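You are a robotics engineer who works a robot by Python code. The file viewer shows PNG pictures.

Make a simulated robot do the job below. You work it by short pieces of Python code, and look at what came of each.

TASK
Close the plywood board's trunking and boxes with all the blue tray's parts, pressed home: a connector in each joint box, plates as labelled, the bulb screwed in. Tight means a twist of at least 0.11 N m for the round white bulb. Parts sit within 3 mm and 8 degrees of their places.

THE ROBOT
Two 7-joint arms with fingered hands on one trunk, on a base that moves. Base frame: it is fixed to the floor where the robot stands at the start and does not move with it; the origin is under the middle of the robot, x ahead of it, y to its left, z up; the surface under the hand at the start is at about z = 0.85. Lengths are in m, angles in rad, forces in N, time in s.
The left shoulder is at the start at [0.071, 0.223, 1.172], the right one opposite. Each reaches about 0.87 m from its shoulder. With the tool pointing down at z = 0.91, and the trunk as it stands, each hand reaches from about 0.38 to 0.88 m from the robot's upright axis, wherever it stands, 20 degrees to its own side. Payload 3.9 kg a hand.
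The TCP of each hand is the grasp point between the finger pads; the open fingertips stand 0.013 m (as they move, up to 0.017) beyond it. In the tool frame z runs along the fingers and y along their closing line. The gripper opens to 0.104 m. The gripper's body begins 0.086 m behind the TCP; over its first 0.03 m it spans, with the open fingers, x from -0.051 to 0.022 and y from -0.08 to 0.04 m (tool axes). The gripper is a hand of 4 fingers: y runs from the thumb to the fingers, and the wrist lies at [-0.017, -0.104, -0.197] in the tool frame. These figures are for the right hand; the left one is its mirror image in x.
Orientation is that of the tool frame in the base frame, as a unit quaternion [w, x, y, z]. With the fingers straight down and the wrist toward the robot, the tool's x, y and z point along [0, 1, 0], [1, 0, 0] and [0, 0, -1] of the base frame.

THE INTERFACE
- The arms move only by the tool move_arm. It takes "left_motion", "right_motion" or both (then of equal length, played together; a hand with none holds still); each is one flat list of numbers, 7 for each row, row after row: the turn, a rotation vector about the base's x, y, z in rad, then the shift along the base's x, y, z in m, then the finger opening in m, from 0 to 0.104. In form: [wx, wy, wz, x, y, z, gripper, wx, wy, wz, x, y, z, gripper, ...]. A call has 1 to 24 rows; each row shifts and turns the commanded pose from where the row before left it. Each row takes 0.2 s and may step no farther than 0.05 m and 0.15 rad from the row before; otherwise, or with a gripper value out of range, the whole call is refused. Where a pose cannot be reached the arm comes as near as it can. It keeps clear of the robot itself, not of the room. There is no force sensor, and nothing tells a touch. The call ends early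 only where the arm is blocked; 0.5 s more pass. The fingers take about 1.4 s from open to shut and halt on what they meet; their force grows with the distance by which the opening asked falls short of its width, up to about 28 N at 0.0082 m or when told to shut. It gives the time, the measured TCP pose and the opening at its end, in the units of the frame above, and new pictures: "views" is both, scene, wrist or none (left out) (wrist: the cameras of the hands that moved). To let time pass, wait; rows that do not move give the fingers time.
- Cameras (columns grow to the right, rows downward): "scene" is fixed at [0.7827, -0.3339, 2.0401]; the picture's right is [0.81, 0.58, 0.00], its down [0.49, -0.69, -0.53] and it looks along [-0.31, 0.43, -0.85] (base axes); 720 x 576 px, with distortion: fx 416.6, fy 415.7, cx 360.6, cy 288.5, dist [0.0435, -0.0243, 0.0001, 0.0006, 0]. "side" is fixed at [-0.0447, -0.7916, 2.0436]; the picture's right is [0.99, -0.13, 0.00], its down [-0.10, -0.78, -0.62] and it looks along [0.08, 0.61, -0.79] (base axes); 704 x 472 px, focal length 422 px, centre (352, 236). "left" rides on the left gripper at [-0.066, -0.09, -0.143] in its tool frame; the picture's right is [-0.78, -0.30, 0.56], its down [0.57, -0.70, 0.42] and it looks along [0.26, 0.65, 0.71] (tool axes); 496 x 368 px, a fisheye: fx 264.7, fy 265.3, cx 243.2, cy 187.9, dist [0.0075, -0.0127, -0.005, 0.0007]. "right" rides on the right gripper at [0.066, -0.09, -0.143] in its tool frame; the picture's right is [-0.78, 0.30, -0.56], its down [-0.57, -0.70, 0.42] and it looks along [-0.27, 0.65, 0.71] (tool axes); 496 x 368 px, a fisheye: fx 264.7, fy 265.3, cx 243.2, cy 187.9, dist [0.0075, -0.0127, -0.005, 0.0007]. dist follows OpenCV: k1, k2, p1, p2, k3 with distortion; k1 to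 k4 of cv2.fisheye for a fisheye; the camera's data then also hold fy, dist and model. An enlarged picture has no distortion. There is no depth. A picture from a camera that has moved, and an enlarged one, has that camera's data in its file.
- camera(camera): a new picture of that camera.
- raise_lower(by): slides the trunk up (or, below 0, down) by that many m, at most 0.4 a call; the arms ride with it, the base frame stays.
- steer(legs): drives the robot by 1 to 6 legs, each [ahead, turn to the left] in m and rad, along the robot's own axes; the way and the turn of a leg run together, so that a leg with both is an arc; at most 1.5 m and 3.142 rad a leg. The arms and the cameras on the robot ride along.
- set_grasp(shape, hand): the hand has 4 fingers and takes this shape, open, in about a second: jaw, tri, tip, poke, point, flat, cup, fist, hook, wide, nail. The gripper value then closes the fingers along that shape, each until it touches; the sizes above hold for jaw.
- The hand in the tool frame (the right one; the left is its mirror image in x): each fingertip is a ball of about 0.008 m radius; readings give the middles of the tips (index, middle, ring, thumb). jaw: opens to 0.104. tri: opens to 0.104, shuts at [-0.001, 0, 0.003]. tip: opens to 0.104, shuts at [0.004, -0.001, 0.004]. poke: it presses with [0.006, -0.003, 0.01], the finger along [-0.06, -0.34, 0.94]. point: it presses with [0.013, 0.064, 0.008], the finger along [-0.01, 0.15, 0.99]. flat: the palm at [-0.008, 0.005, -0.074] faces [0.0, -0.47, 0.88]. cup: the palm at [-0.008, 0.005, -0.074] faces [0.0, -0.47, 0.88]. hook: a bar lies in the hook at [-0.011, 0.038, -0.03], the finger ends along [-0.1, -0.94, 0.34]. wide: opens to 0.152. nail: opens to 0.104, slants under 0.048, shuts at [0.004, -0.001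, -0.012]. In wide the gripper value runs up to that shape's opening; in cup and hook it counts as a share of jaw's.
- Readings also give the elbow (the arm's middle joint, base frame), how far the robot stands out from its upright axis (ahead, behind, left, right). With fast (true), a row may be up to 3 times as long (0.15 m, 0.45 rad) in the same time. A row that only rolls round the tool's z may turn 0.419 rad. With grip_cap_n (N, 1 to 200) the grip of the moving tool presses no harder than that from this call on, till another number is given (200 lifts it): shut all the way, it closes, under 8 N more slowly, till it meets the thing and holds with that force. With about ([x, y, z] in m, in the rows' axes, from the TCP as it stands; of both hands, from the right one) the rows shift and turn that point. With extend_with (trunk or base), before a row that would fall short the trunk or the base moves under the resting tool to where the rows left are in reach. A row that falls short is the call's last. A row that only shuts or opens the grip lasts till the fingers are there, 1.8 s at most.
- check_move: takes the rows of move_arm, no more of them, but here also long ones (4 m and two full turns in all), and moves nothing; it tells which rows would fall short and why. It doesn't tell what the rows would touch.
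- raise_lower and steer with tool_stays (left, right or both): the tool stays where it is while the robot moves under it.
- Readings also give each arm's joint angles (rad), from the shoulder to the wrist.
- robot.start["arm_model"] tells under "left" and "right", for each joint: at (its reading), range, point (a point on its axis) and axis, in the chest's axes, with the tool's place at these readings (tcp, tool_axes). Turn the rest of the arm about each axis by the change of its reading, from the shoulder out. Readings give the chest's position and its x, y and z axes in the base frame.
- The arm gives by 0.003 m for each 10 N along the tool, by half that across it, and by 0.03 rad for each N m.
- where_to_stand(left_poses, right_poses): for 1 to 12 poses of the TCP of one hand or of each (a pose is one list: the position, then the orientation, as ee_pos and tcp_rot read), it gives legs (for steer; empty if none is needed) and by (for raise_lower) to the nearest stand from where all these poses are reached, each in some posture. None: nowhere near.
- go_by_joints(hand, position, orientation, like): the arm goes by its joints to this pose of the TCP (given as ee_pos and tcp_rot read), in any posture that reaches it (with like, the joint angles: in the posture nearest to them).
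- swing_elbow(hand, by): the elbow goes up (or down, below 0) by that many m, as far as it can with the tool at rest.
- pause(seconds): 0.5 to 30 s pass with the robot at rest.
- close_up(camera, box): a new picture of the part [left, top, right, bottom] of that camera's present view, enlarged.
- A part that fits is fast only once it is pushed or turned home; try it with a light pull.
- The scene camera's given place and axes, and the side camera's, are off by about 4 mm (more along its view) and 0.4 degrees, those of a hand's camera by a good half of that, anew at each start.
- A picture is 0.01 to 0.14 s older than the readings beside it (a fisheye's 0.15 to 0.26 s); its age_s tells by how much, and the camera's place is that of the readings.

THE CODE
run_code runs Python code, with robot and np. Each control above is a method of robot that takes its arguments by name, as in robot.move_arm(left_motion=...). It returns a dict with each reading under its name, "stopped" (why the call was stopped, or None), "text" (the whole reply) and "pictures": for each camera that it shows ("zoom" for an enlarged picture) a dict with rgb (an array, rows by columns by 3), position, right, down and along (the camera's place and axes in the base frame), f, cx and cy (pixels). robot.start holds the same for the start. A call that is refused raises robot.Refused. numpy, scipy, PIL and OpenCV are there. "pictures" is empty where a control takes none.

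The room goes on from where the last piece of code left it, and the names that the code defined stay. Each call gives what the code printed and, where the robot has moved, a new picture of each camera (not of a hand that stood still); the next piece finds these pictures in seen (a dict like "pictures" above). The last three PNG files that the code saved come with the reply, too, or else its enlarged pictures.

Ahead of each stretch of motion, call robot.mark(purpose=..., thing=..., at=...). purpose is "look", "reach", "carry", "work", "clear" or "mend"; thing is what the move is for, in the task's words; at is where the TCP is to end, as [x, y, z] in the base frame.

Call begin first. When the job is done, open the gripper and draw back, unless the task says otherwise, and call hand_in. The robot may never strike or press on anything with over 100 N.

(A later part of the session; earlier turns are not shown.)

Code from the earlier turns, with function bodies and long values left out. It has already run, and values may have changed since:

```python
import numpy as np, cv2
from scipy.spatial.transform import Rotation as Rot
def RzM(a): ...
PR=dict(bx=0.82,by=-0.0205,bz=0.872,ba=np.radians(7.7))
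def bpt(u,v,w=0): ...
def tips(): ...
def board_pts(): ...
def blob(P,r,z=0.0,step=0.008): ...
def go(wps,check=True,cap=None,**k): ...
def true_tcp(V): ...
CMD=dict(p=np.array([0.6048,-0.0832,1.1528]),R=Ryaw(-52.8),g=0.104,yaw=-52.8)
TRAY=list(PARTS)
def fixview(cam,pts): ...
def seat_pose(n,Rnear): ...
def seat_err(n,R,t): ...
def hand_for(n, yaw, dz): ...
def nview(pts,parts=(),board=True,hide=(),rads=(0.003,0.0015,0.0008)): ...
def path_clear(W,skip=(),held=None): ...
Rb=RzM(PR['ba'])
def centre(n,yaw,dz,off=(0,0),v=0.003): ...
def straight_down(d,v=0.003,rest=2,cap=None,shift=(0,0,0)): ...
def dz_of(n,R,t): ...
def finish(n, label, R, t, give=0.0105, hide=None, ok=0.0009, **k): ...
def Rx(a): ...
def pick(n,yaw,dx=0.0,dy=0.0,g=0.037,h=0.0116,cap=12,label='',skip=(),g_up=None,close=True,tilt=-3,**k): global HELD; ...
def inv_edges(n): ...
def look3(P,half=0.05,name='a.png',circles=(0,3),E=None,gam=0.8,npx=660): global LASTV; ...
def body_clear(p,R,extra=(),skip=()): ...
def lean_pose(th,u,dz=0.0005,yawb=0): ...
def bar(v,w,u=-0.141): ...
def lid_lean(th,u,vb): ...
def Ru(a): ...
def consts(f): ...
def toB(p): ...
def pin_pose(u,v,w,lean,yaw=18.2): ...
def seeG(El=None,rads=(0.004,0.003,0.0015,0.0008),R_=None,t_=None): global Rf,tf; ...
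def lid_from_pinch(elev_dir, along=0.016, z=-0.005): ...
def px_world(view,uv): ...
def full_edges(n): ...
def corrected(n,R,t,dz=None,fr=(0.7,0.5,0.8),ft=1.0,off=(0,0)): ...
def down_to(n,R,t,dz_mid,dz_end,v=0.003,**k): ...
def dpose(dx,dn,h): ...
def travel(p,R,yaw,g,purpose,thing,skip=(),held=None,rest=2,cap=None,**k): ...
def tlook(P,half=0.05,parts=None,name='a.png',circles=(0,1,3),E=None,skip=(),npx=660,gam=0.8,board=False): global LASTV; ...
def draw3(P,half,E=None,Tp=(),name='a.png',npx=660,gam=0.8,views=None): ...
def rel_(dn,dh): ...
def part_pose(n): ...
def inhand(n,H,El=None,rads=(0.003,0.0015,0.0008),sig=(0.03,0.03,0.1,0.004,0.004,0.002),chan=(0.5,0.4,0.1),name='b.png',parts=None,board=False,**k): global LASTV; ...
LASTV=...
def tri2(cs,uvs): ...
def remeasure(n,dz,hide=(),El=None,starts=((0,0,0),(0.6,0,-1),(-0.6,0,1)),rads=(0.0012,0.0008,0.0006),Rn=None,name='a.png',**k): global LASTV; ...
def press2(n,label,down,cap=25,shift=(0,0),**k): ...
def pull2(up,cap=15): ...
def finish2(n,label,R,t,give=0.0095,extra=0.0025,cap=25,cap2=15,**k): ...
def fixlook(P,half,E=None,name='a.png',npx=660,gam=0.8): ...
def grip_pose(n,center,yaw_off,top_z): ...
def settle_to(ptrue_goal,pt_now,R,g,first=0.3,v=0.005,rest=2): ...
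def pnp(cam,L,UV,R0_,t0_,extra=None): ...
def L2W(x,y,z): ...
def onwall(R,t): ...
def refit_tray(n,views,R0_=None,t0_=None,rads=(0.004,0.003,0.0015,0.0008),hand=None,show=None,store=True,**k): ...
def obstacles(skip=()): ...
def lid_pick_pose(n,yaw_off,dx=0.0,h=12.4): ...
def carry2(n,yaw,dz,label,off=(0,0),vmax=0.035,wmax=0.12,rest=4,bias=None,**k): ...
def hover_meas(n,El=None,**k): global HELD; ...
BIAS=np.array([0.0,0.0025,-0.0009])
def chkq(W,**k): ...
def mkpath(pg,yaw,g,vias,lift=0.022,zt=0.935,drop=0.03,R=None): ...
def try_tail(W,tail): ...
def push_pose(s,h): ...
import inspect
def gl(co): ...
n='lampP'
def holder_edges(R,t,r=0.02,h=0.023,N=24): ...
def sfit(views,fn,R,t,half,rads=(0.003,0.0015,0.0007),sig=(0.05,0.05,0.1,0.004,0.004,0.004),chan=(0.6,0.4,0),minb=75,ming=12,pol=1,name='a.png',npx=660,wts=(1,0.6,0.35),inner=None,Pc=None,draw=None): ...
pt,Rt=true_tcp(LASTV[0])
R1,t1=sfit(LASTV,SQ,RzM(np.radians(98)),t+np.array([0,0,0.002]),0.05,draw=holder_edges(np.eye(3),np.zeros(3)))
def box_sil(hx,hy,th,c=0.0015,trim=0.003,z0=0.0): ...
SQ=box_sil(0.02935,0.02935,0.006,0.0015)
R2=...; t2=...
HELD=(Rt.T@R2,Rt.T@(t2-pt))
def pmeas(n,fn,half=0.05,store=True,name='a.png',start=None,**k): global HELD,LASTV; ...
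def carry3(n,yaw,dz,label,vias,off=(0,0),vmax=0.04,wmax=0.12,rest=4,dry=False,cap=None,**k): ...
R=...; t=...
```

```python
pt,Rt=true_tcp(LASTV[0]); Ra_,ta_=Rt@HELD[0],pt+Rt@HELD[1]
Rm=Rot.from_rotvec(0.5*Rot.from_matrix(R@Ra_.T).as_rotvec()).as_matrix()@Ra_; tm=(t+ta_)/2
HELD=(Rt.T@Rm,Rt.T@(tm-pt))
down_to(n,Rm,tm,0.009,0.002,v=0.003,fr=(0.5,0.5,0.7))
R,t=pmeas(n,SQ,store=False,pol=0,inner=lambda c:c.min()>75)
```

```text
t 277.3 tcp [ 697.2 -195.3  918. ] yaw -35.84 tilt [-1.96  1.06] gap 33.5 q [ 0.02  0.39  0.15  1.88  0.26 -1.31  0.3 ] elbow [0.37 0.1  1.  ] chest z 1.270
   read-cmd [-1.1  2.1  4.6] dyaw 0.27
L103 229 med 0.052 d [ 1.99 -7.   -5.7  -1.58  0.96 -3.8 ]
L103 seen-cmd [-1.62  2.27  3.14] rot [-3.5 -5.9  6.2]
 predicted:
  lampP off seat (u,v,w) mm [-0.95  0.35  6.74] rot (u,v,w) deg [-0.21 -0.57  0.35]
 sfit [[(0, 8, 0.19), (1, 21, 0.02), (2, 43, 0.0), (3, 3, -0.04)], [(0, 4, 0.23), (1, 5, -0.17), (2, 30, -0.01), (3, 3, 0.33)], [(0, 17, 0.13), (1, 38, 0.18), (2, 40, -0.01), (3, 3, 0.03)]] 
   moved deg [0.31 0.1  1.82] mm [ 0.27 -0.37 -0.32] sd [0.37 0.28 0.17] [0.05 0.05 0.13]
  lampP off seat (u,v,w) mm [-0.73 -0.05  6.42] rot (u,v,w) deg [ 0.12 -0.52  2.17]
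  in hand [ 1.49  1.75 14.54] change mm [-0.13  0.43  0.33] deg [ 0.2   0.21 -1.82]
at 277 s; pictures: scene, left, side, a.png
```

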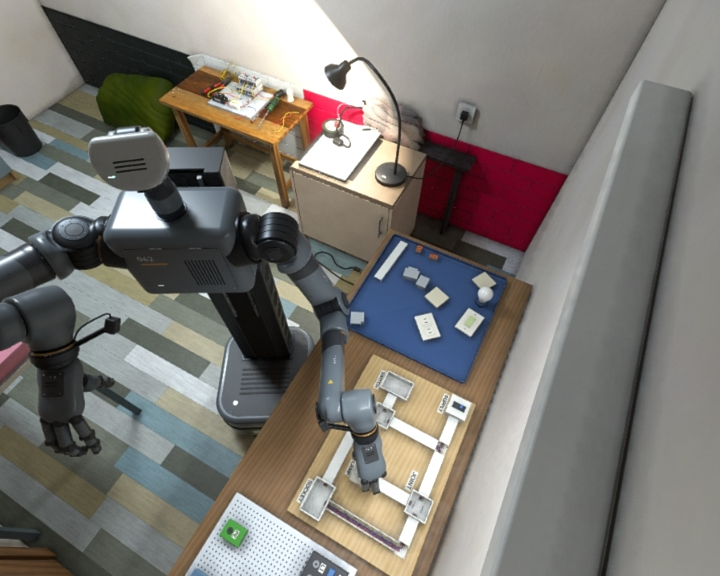

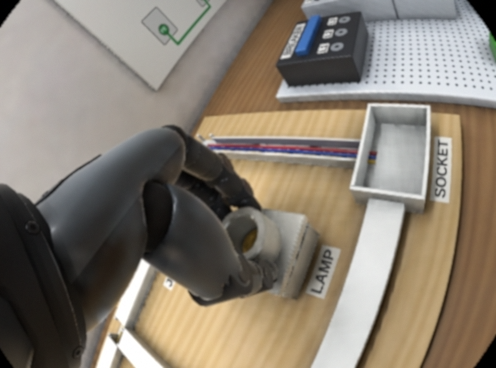

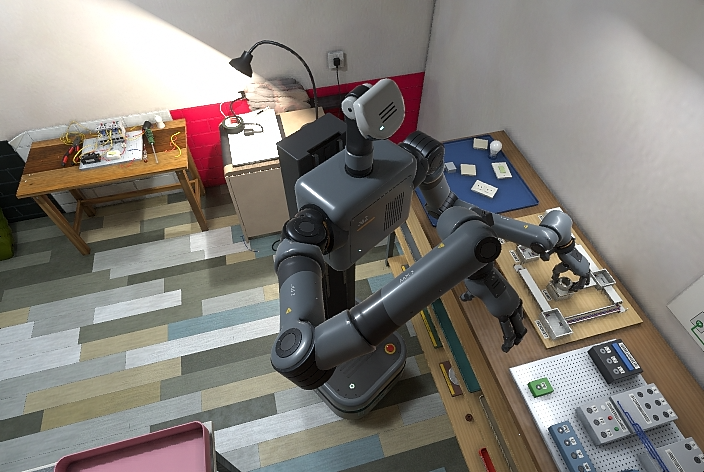

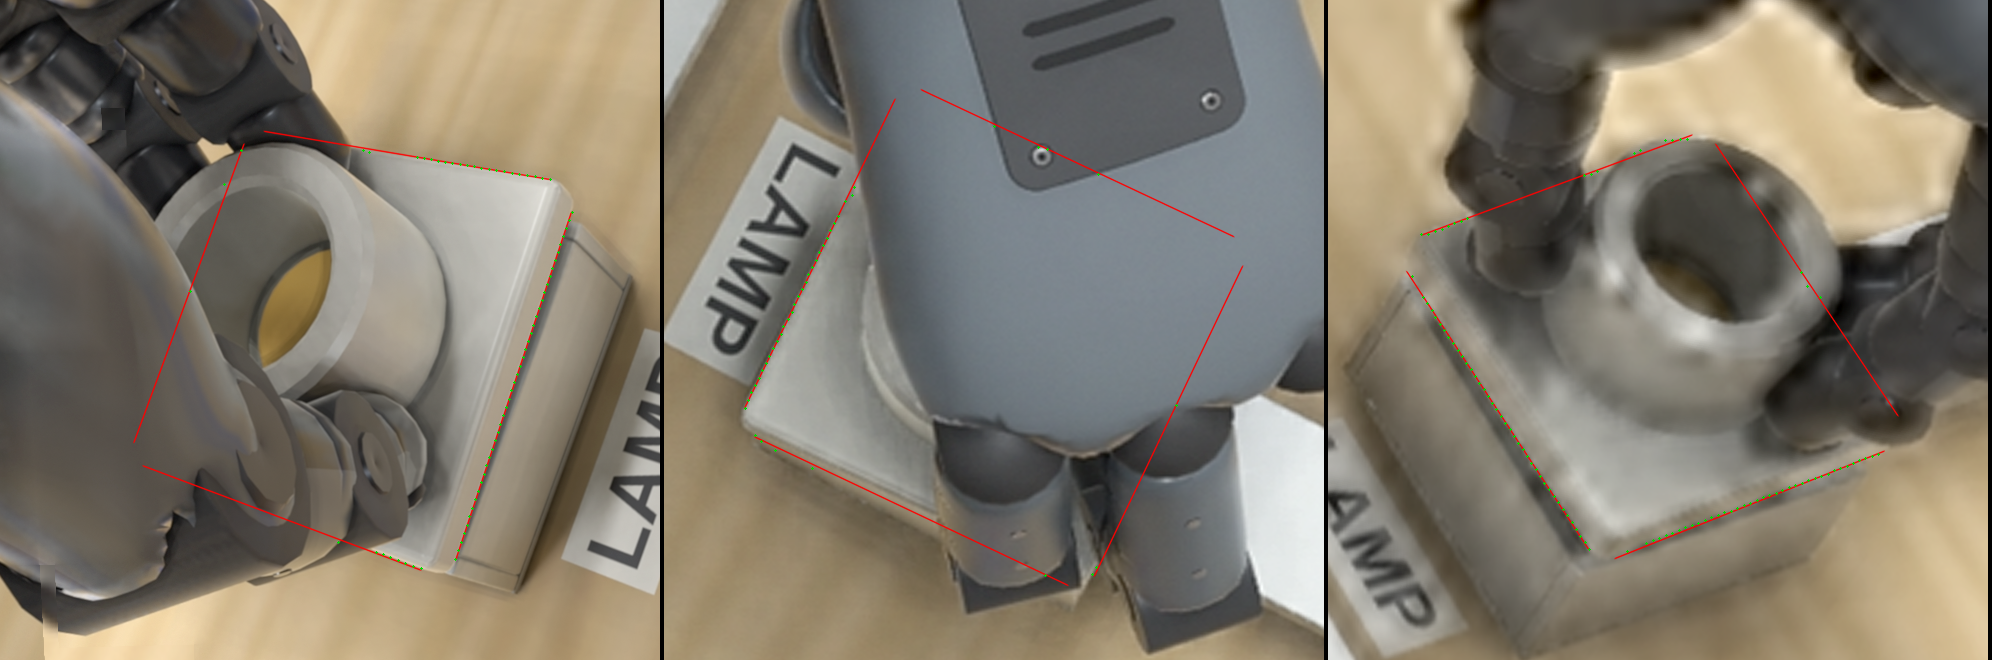

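```python
def rectE(u0,v0,hu,hv,w):
    c=[bpt(u0+a*hu,v0+b*hv,w) for a,b in ((1,1),(-1,1),(-1,-1),(1,-1))]
    return [(c[i],c[(i+1)%4],np.zeros(3)) for i in range(4)]
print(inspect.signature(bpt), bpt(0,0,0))
print({k:round(float(v)*1000,2) for k,v in PR.items() if '.' not in k})
```

```text
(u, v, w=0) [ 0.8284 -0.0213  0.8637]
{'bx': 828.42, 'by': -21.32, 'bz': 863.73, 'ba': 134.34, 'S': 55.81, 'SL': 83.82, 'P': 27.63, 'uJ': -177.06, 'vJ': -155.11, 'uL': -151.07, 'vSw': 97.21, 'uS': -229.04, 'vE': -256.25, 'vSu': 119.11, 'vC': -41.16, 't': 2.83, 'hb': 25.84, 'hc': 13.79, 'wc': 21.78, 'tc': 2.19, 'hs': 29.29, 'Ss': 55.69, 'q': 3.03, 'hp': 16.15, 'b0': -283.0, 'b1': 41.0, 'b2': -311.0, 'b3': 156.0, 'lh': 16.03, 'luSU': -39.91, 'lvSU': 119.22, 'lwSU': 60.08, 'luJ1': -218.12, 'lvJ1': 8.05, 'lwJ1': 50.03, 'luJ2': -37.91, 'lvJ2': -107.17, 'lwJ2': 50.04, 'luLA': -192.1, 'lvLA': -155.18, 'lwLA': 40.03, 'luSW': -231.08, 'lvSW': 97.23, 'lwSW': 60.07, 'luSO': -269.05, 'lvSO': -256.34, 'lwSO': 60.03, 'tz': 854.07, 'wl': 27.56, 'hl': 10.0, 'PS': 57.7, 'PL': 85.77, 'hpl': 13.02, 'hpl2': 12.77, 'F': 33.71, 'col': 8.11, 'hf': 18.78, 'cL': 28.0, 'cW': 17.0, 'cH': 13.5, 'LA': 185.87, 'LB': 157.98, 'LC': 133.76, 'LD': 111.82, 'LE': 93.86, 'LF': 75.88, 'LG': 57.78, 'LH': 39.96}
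at 277 s; pictures: none, as the robot has not moved
```

```python
uL,vJ=PR['uL'],PR['vJ']
Eb=rectE(uL,vJ,0.0279,0.0279,PR['hb'])+rectE(uL,vJ,0.0251,0.0251,PR['hb'])+rectE(uL,vJ,0.0279,0.0279,0)
Pn=bpt(uL-0.02,vJ-0.0,0.026)
pe=blob(Pn,0.04)
V=nview(np.concatenate([pe,board_pts()]),hide=(n,)); LASTV=[V,fixview('scene',pe),fixview('side',pe)]
draw3(Pn,0.036,Eb,name='a.png',gam=0.6)
draw3(Pn,0.036,None,name='b.png',gam=0.6)
```

```text
L104 229 med 0.048 d [ 1.95 -7.12 -5.68 -1.56  0.95 -3.79]
L104 seen-cmd [-1.63  2.25  3.12] rot [-3.5 -6.   6.3]
at 277 s; pictures: a.png, b.png
```

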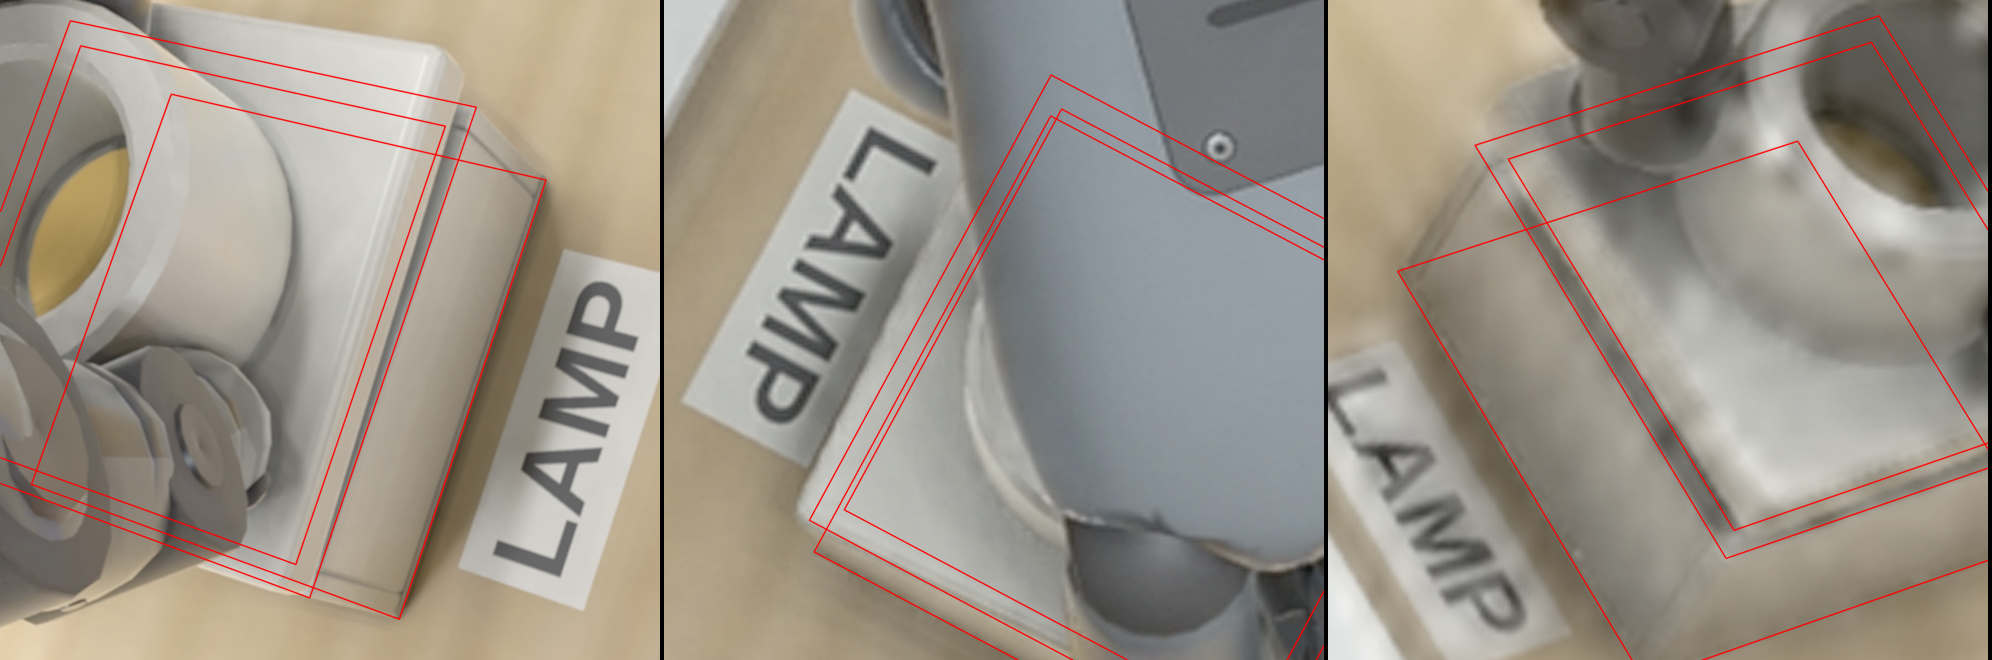

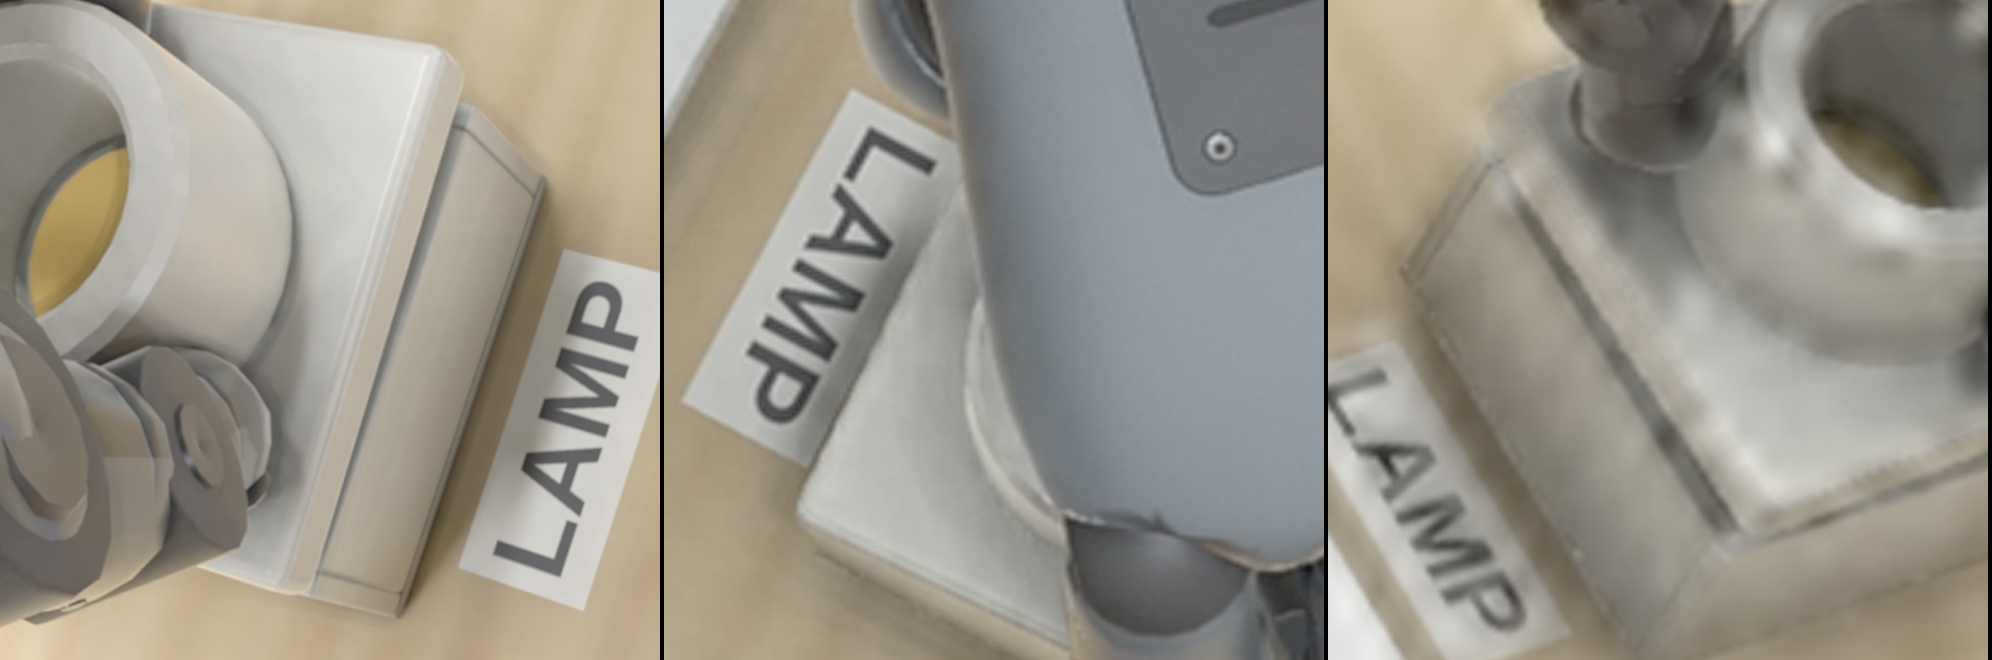

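```python
robot.mark(purpose='mend',thing='lamp plate',at=[float(x) for x in CMD['p']+np.array([0,0,0.0062])])
go([(CMD['p']+np.array([0,0,0.0062]),CMD['R'],0.0,0.004,CMD['yaw'])],rest=4,blend=False)
R,t=pmeas(n,SQ,store=False,pol=0,inner=lambda c:c.min()>75,sig=(0.01,0.01,0.04,0.001,0.001,0.0005))
```

```text
t 278.6 tcp [ 697.9 -194.4  920.3] yaw -35.84 tilt [-1.86  1.11] gap 33.4 q [ 0.02  0.39  0.15  1.89  0.26 -1.32  0.3 ] elbow [0.37 0.1  1.01] chest z 1.270
   read-cmd [-0.4  3.   0.7] dyaw 0.27
L105 228 med 0.040 d [-1.72 -4.16 -5.25 -0.63  3.21 -0.75]
L105 seen-cmd [-0.82  3.18 -0.56] rot [-1.3 -1.8  6.6]
 predicted:
  lampP off seat (u,v,w) mm [-0.08  1.19  9.23] rot (u,v,w) deg [-0.05 -0.35  0.37]
 sfit [[(0, 8, 0.34), (1, 25, -0.0), (2, 40, 0.04), (3, 1, -0.17)], [(0, 4, 0.06), (1, 23, 0.08), (2, 30, -0.04), (3, 3, 0.6)], [(0, 17, 0.32), (1, 41, 0.07), (2, 40, -0.24), (3, 1, -0.39)]] 
   moved deg [-0.43 -0.04  1.19] mm [ 0.07 -0.15 -0.19] sd [0.38 0.36 0.17] [0.06 0.05 0.15]
  lampP off seat (u,v,w) mm [-0.03  1.03  9.04] rot (u,v,w) deg [-0.48 -0.34  1.56]
  in hand [ 1.55  1.47 14.41] change mm [-0.08  0.15  0.2 ] deg [-0.33 -0.32 -1.18]
at 279 s; pictures: scene, side, a.png
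```

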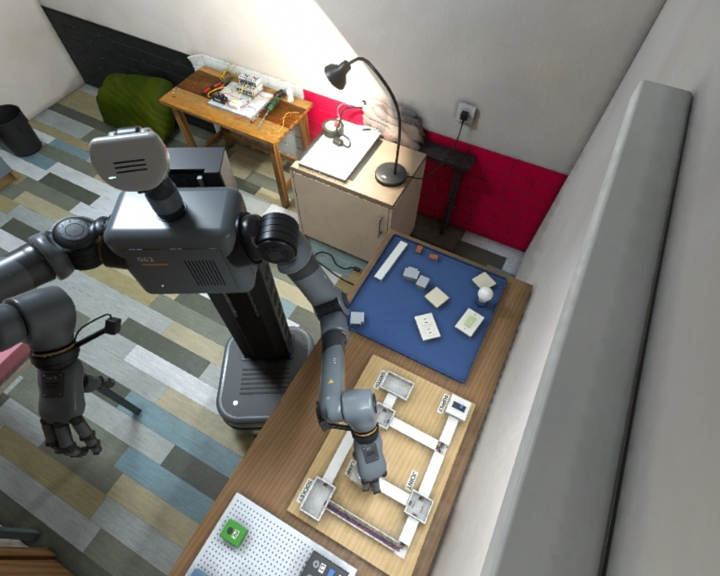

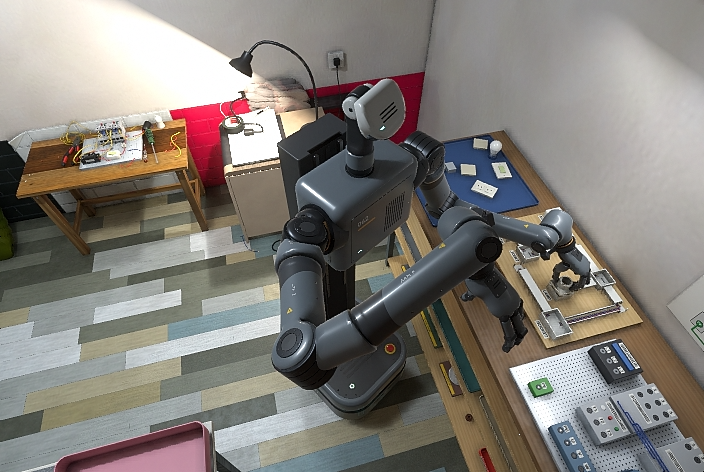

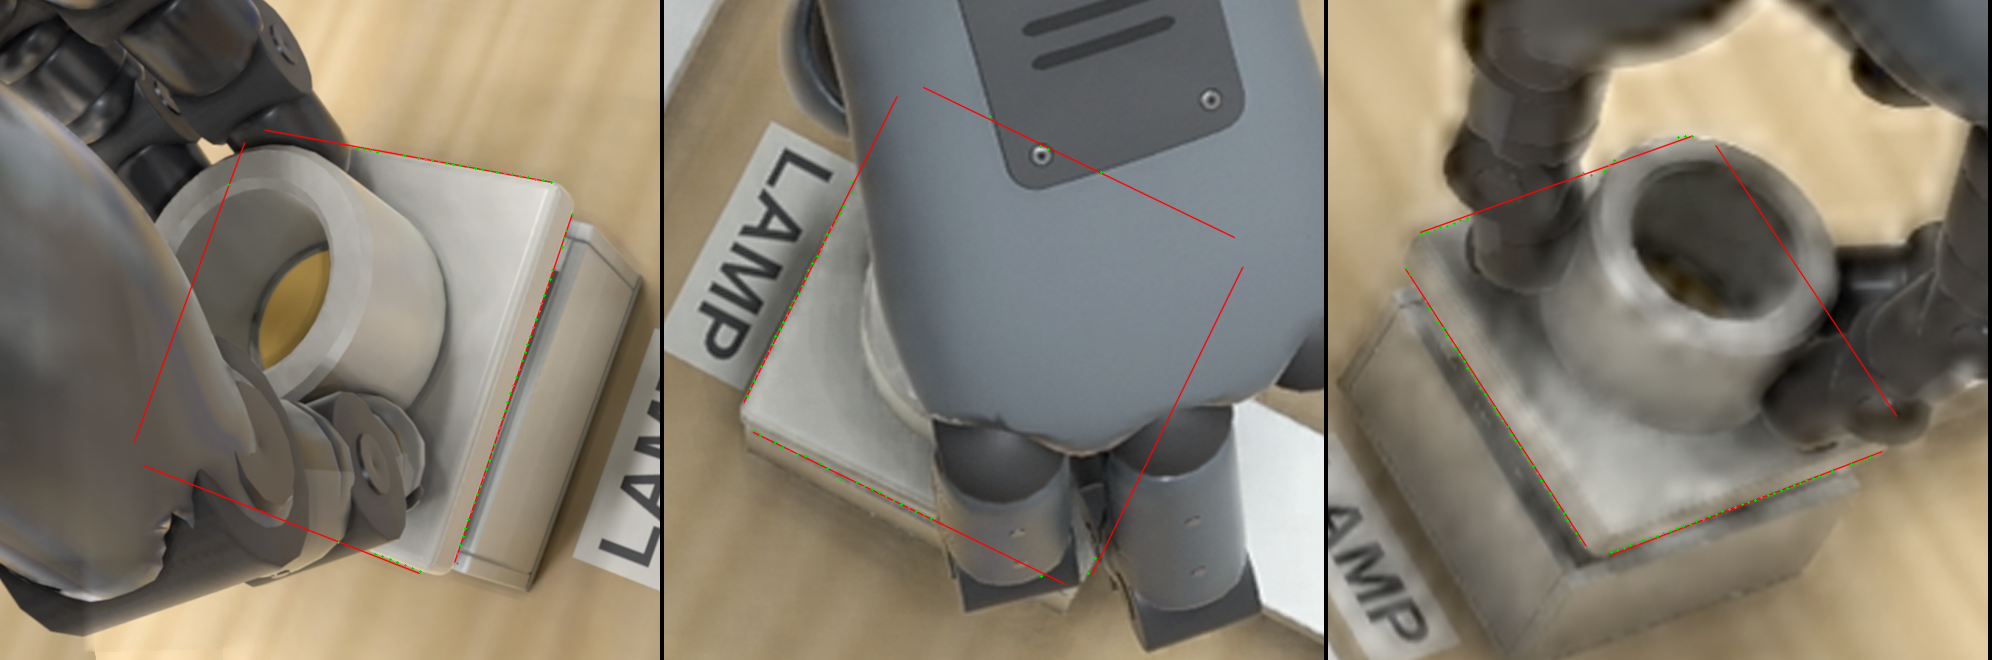

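```python
pt,Rt=true_tcp(LASTV[0]); HELD=(Rt.T@R,Rt.T@(t-pt))
robot.mark(purpose='carry',thing='lamp plate',at=[0.6985,-0.1965,0.9095])
p1,R1=corrected(n,R,t,0.0075,fr=(0.5,0.5,1.1))
go([(p1,R1,0.0,0.003,CMD['yaw'])],rest=4,blend=False)
R,t=pmeas(n,SQ,store=False,pol=0,inner=lambda c:c.min()>75,sig=(0.01,0.01,0.04,0.001,0.001,0.0005))
```

```text
t 279.7 tcp [ 696.6 -195.2  916.7] yaw -37.54 tilt [-1.48  1.44] gap 33.5 q [ 0.03  0.4   0.15  1.89  0.29 -1.32  0.27] elbow [0.37 0.1  1.01] chest z 1.270
   read-cmd [-1.9  3.2 -1.4] dyaw 0.29
L106 226 med 0.041 d [-4.34 -3.16 -3.69  0.22  3.89 -0.99]
L106 seen-cmd [-1.64  3.48 -1.11] rot [ 1.4 -0.1  6.4]
 predicted:
  lampP off seat (u,v,w) mm [-0.89  0.44  6.93] rot (u,v,w) deg [-0.08 -0.09 -0.17]
 sfit [[(0, 7, 0.24), (1, 26, 0.0), (2, 42, 0.01), (3, 2, -0.22)], [(0, 2, -0.33), (1, 21, 0.04), (2, 29, -0.01), (3, 1, 0.19)], [(0, 16, 0.22), (1, 39, 0.1), (2, 40, -0.03), (3, 3, 0.52)]] 
   moved deg [ 0.12  0.01 -1.22] mm [ 0.4   0.32 -0.14] sd [0.34 0.29 0.16] [0.05 0.05 0.13]
  lampP off seat (u,v,w) mm [-0.45  0.71  6.79] rot (u,v,w) deg [ 0.04 -0.09 -1.39]
  in hand [ 2.05  1.59 14.54] change mm [0.5  0.12 0.12] deg [0.13 0.09 1.22]
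at 280 s; pictures: scene, side, a.png
```

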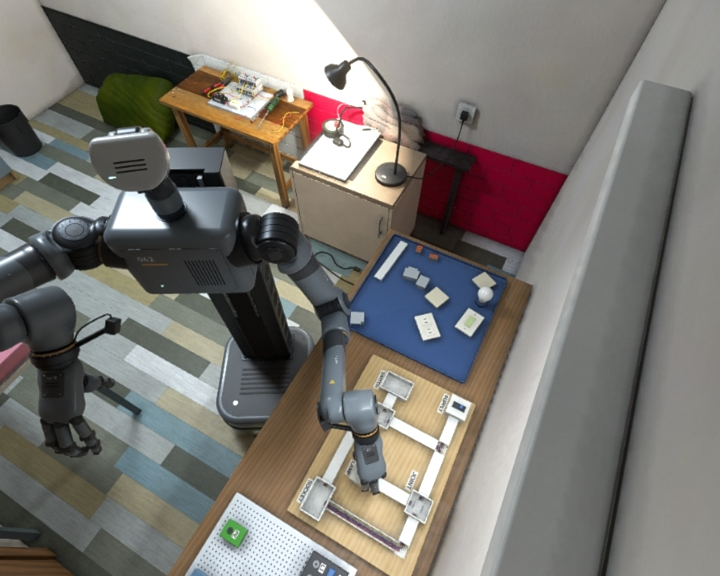

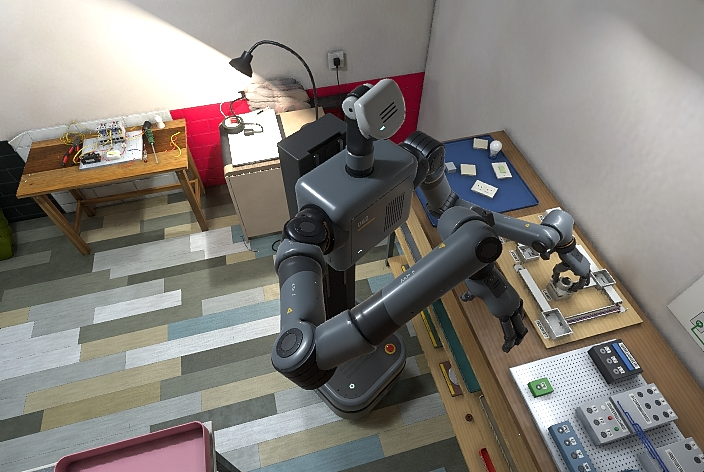

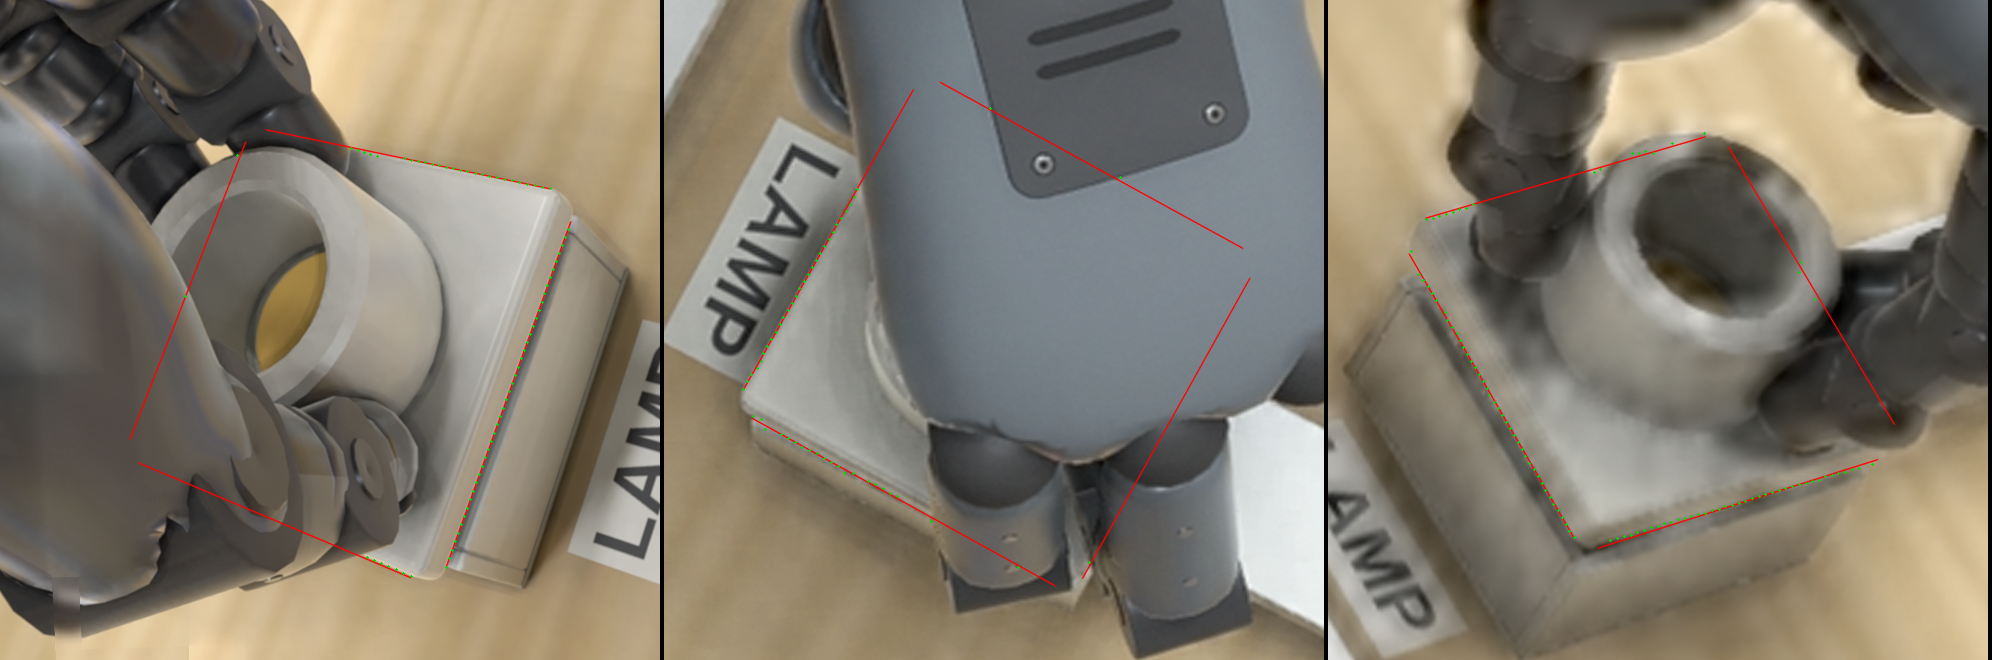

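```python
pt,Rt=true_tcp(LASTV[0]); HELD=(Rt.T@R,Rt.T@(t-pt))
p1,R1=corrected(n,R,t,0.0068,fr=(0.0,0.0,0.9))
go([(p1,R1,0.0,0.003,CMD['yaw']),(p1,R1,0.0,0.003,CMD['yaw']),(p1-np.array([0,0,0.0018]),R1,0.0,0.001,CMD['yaw'])],rest=4,blend=False)
R,t=pmeas(n,SQ,store=False,pol=0,inner=lambda c:c.min()>75,sig=(0.01,0.01,0.04,0.001,0.001,0.0005))
```

```text
t 281.3 tcp [ 697.4 -194.9  914.9] yaw -36.52 tilt [-1.34  1.38] gap 33.5 q [ 0.03  0.39  0.15  1.88  0.27 -1.31  0.28] elbow [0.37 0.1  1.01] chest z 1.270
   read-cmd [-1.7  4.1 -1.4] dyaw 0.06
L107 230 med 0.043 d [-2.12 -1.52 -1.17  0.32  3.66 -0.47]
L107 seen-cmd [-1.39  3.11 -1.45] rot [ 1.1 -0.1  2.6]
 predicted:
  lampP off seat (u,v,w) mm [ 0.28 -0.39  4.67] rot (u,v,w) deg [ 0.03 -0.09 -0.35]
 sfit [[(0, 7, 0.23), (1, 25, 0.03), (2, 42, 0.03), (3, 3, -0.0)], [(0, 2, -0.04), (1, 3, -0.07), (2, 29, -0.08), (3, 4, 0.34)], [(0, 16, 0.34), (1, 31, 0.06), (2, 43, -0.05), (3, 1, -0.05)]] 
   moved deg [0.67 0.14 0.2 ] mm [-0.08  0.11  0.13] sd [0.41 0.28 0.18] [0.05 0.05 0.13]
  lampP off seat (u,v,w) mm [ 0.22 -0.26  4.8 ] rot (u,v,w) deg [ 0.71 -0.04 -0.15]
  in hand [ 2.09  1.45 14.4 ] change mm [ 0.04 -0.13 -0.13] deg [ 0.5   0.45 -0.22]
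at 281 s; pictures: scene, side, a.png
```

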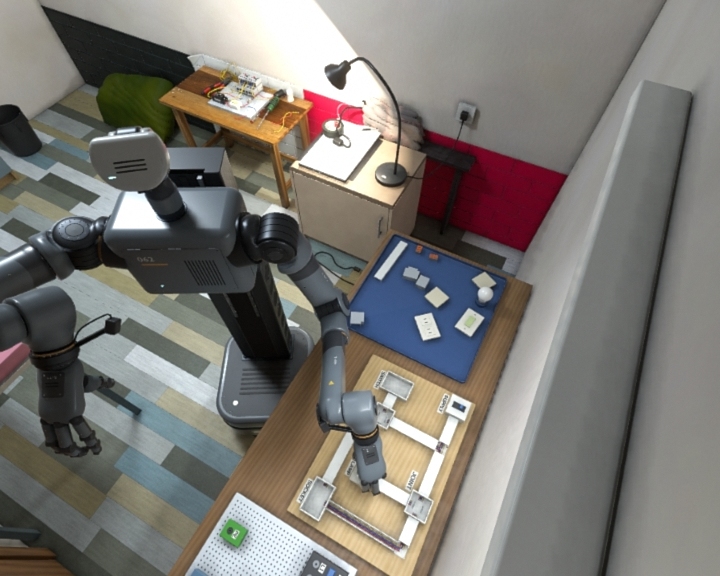

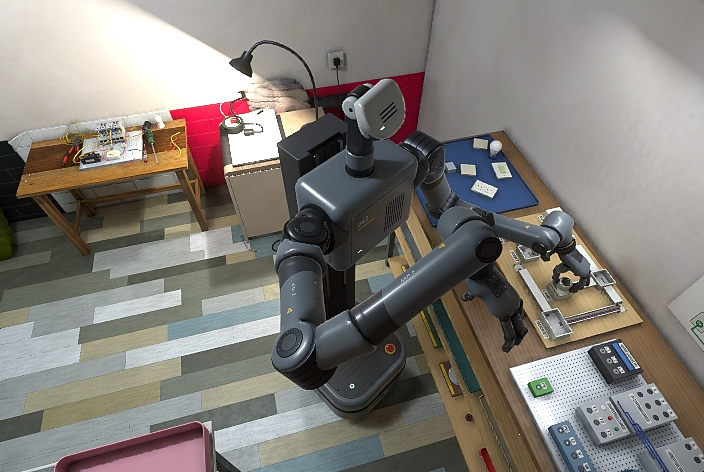

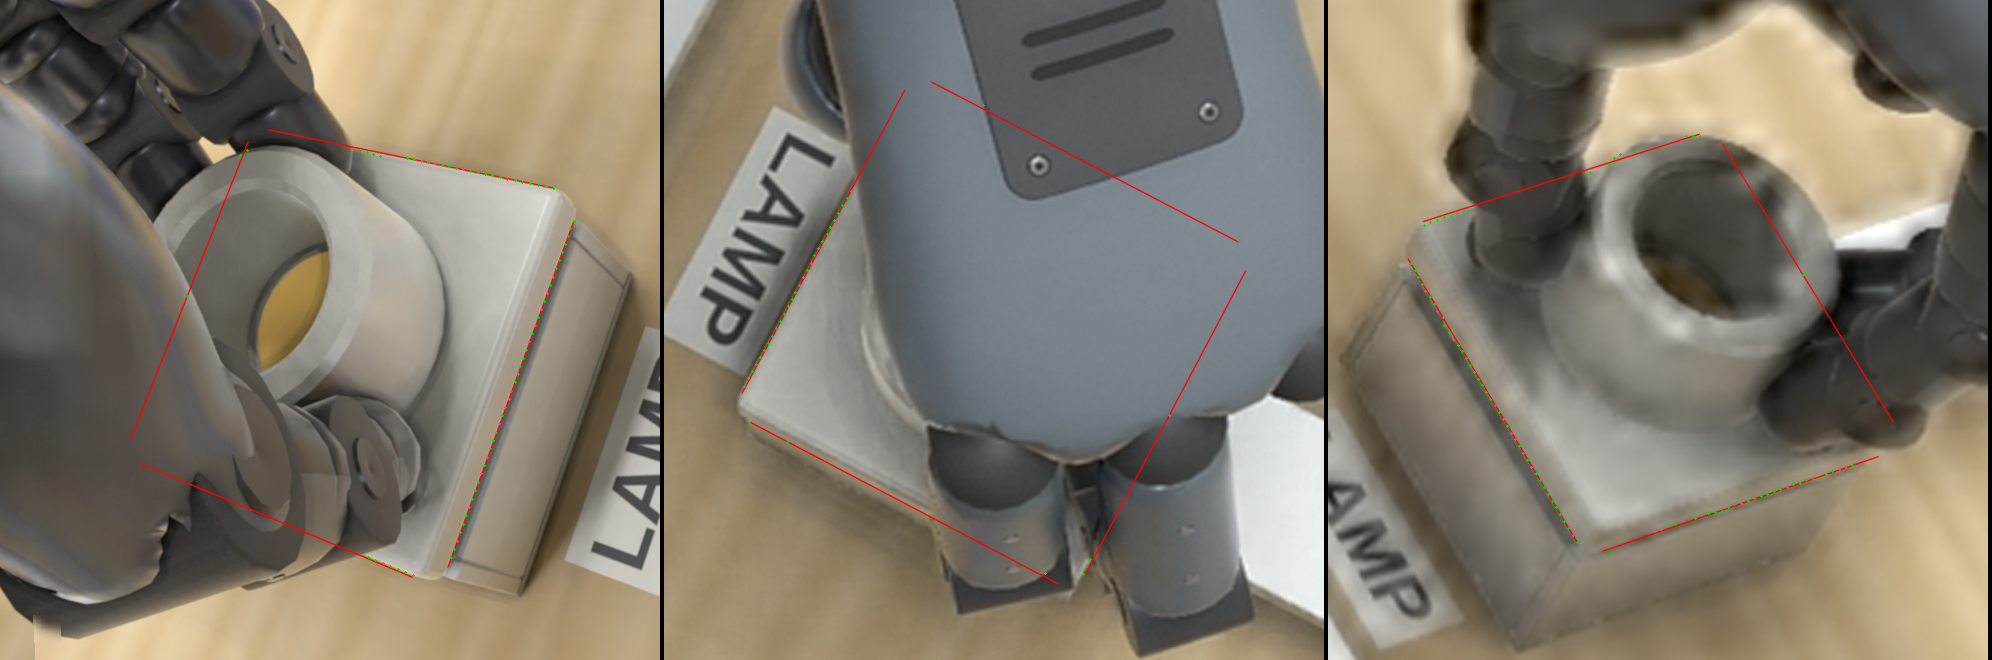

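```python
PK_=dict(store=False,pol=0,inner=lambda c:c.min()>75)
def seatstart(n,dz,Rn=None):
    Rs,ts=seat_pose(n,CMD['R']@HELD[0] if Rn is None else Rn); return Rs,ts+np.array([0,0,dz])
press2(n,'lamp plate',0.0048+0.0095,cap=22); tips()
R,t=pmeas(n,SQ,start=seatstart(n,0.0005),sig=(0.02,0.02,0.02,0.0005,0.0005,0.002),rads=(0.002,0.0012,0.0007),**PK_)
```

```text
t 283.0 tcp [ 697.1 -195.8  910.9] yaw -36.51 tilt [-1.8   1.02] gap 29.8 q [ 0.03  0.39  0.14  1.86  0.26 -1.29  0.28] elbow [0.37 0.1  1.  ] chest z 1.270
   give 8.9
tips [[-9.2, 23.4, 4.4], [11.2, 22.7, 1.7], [30.2, -5.2, -63.7], [1.2, -24.6, 3.4]]
L108 229 med 0.059 d [ 5.22 -7.56 -2.64 -4.93 -0.93 -7.5 ]
L108 seen-cmd [-1.19  2.91  8.43] rot [-3.7 -8.4  2.5]
 predicted:
  lampP off seat (u,v,w) mm [0.  0.  0.5] rot (u,v,w) deg [0. 0. 0.]
 sfit [[(0, 9, 0.11), (1, 25, 0.06), (2, 43, 0.01), (3, 2, 0.23)], [(0, 2, 0.09), (1, 10, -0.44), (2, 30, -0.06), (3, 1, 0.47)], [(0, 14, 0.21), (1, 21, 0.16), (2, 31, -0.01), (3, 1, -0.09)]] 
   moved deg [ 1.45 -0.77  0.68] mm [ 0.18 -0.17  0.55] sd [0.41 0.38 0.17] [0.06 0.05 0.17]
  lampP off seat (u,v,w) mm [ 0.15 -0.19  1.05] rot (u,v,w) deg [ 1.33 -0.95  0.68]
  in hand [ 2.11  0.95 13.74] change mm [ 0.05 -0.64 -0.79] deg [ 0.79  1.47 -1.07]
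at 283 s; pictures: scene, left, side, a.png
```

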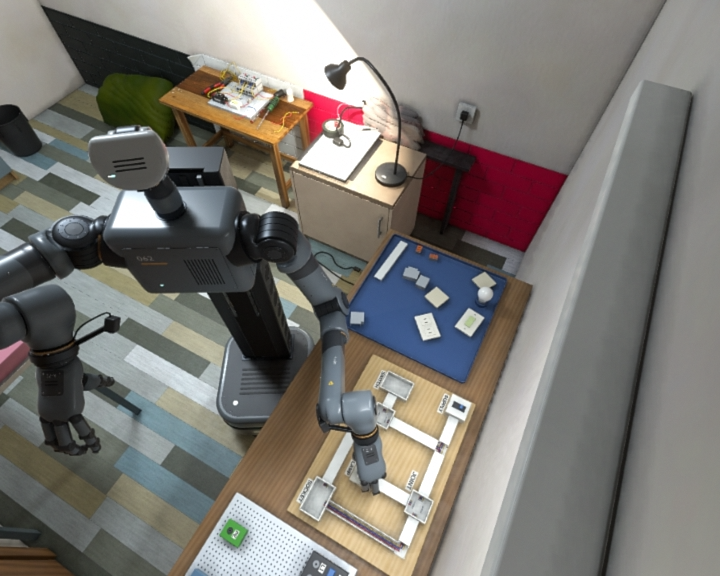

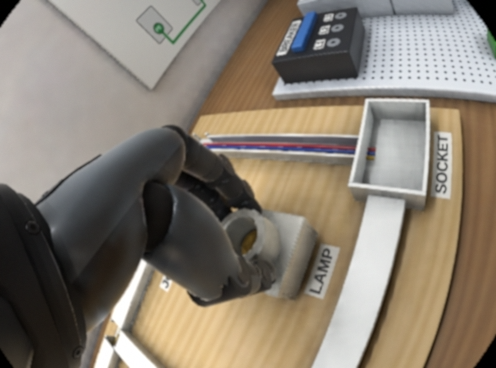

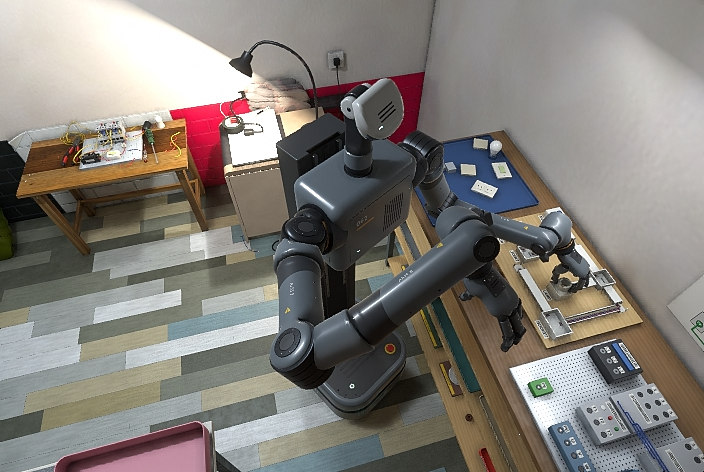

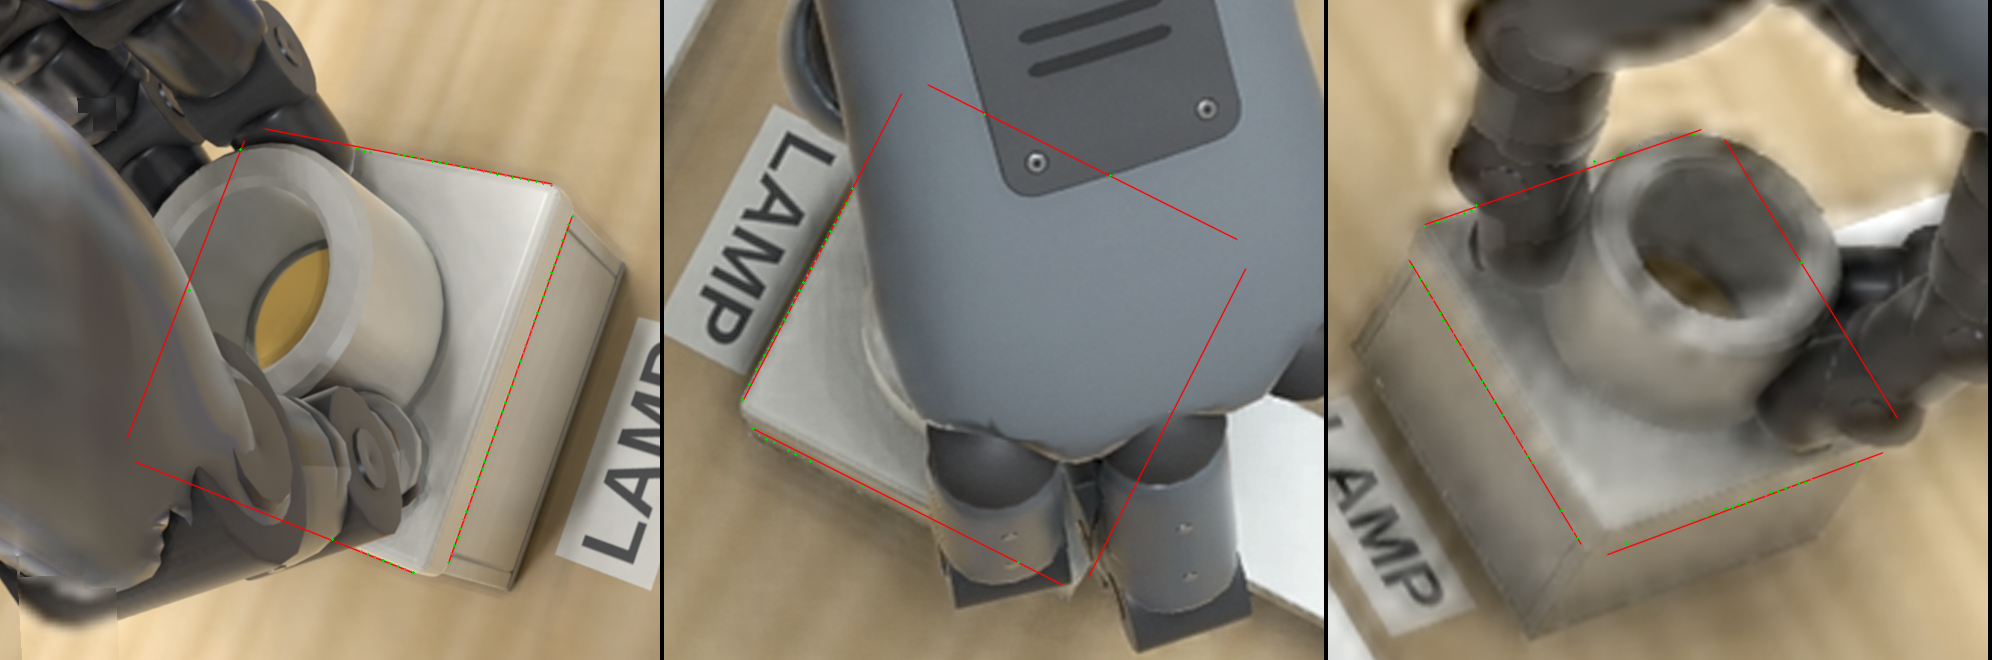

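```python
press2(n,'lamp plate',0.004,cap=26); tips()
R,t=pmeas(n,SQ,start=seatstart(n,0.0003),sig=(0.02,0.02,0.02,0.0005,0.0005,0.002),rads=(0.002,0.0012,0.0007),**PK_)
```

```text
t 284.1 tcp [ 696.9 -195.8  910.7] yaw -36.35 tilt [-1.95  0.81] gap 28.8 q [ 0.03  0.39  0.14  1.86  0.26 -1.28  0.28] elbow [0.37 0.1  1.  ] chest z 1.271
   give 12.7
tips [[-9.2, 23.4, 4.4], [11.2, 22.7, 1.7], [30.2, -5.2, -63.7], [0.9, -24.1, 2.1]]
L109 211 med 0.148 d [15.1   6.86 -8.86 -5.51 -2.43 -6.51]
L109 seen-cmd [0.21 1.7  8.74] rot [-18.2   0.7  -4.5]
 predicted:
  lampP off seat (u,v,w) mm [0.  0.  0.3] rot (u,v,w) deg [0. 0. 0.]
 sfit [[(1, 22, -0.01), (2, 42, -0.02), (3, 2, 0.21)], [(0, 3, 0.02), (1, 19, -0.15), (2, 30, 0.09), (3, 2, 0.4)], [(0, 12, -0.19), (1, 15, 0.43), (2, 32, 0.22), (3, 1, 0.05)]] 
   moved deg [ 1.37 -1.47  0.4 ] mm [ 0.07 -0.69  0.83] sd [0.49 0.44 0.2 ] [0.07 0.06 0.2 ]
  lampP off seat (u,v,w) mm [-0.02 -0.7   1.13] rot (u,v,w) deg [ 1.16 -1.64  0.4 ]
  in hand [ 1.8  -0.68  9.94] change mm [-0.26 -2.27 -4.6 ] deg [ 0.26  2.8  -1.17]
at 284 s; pictures: scene, side, a.png
```

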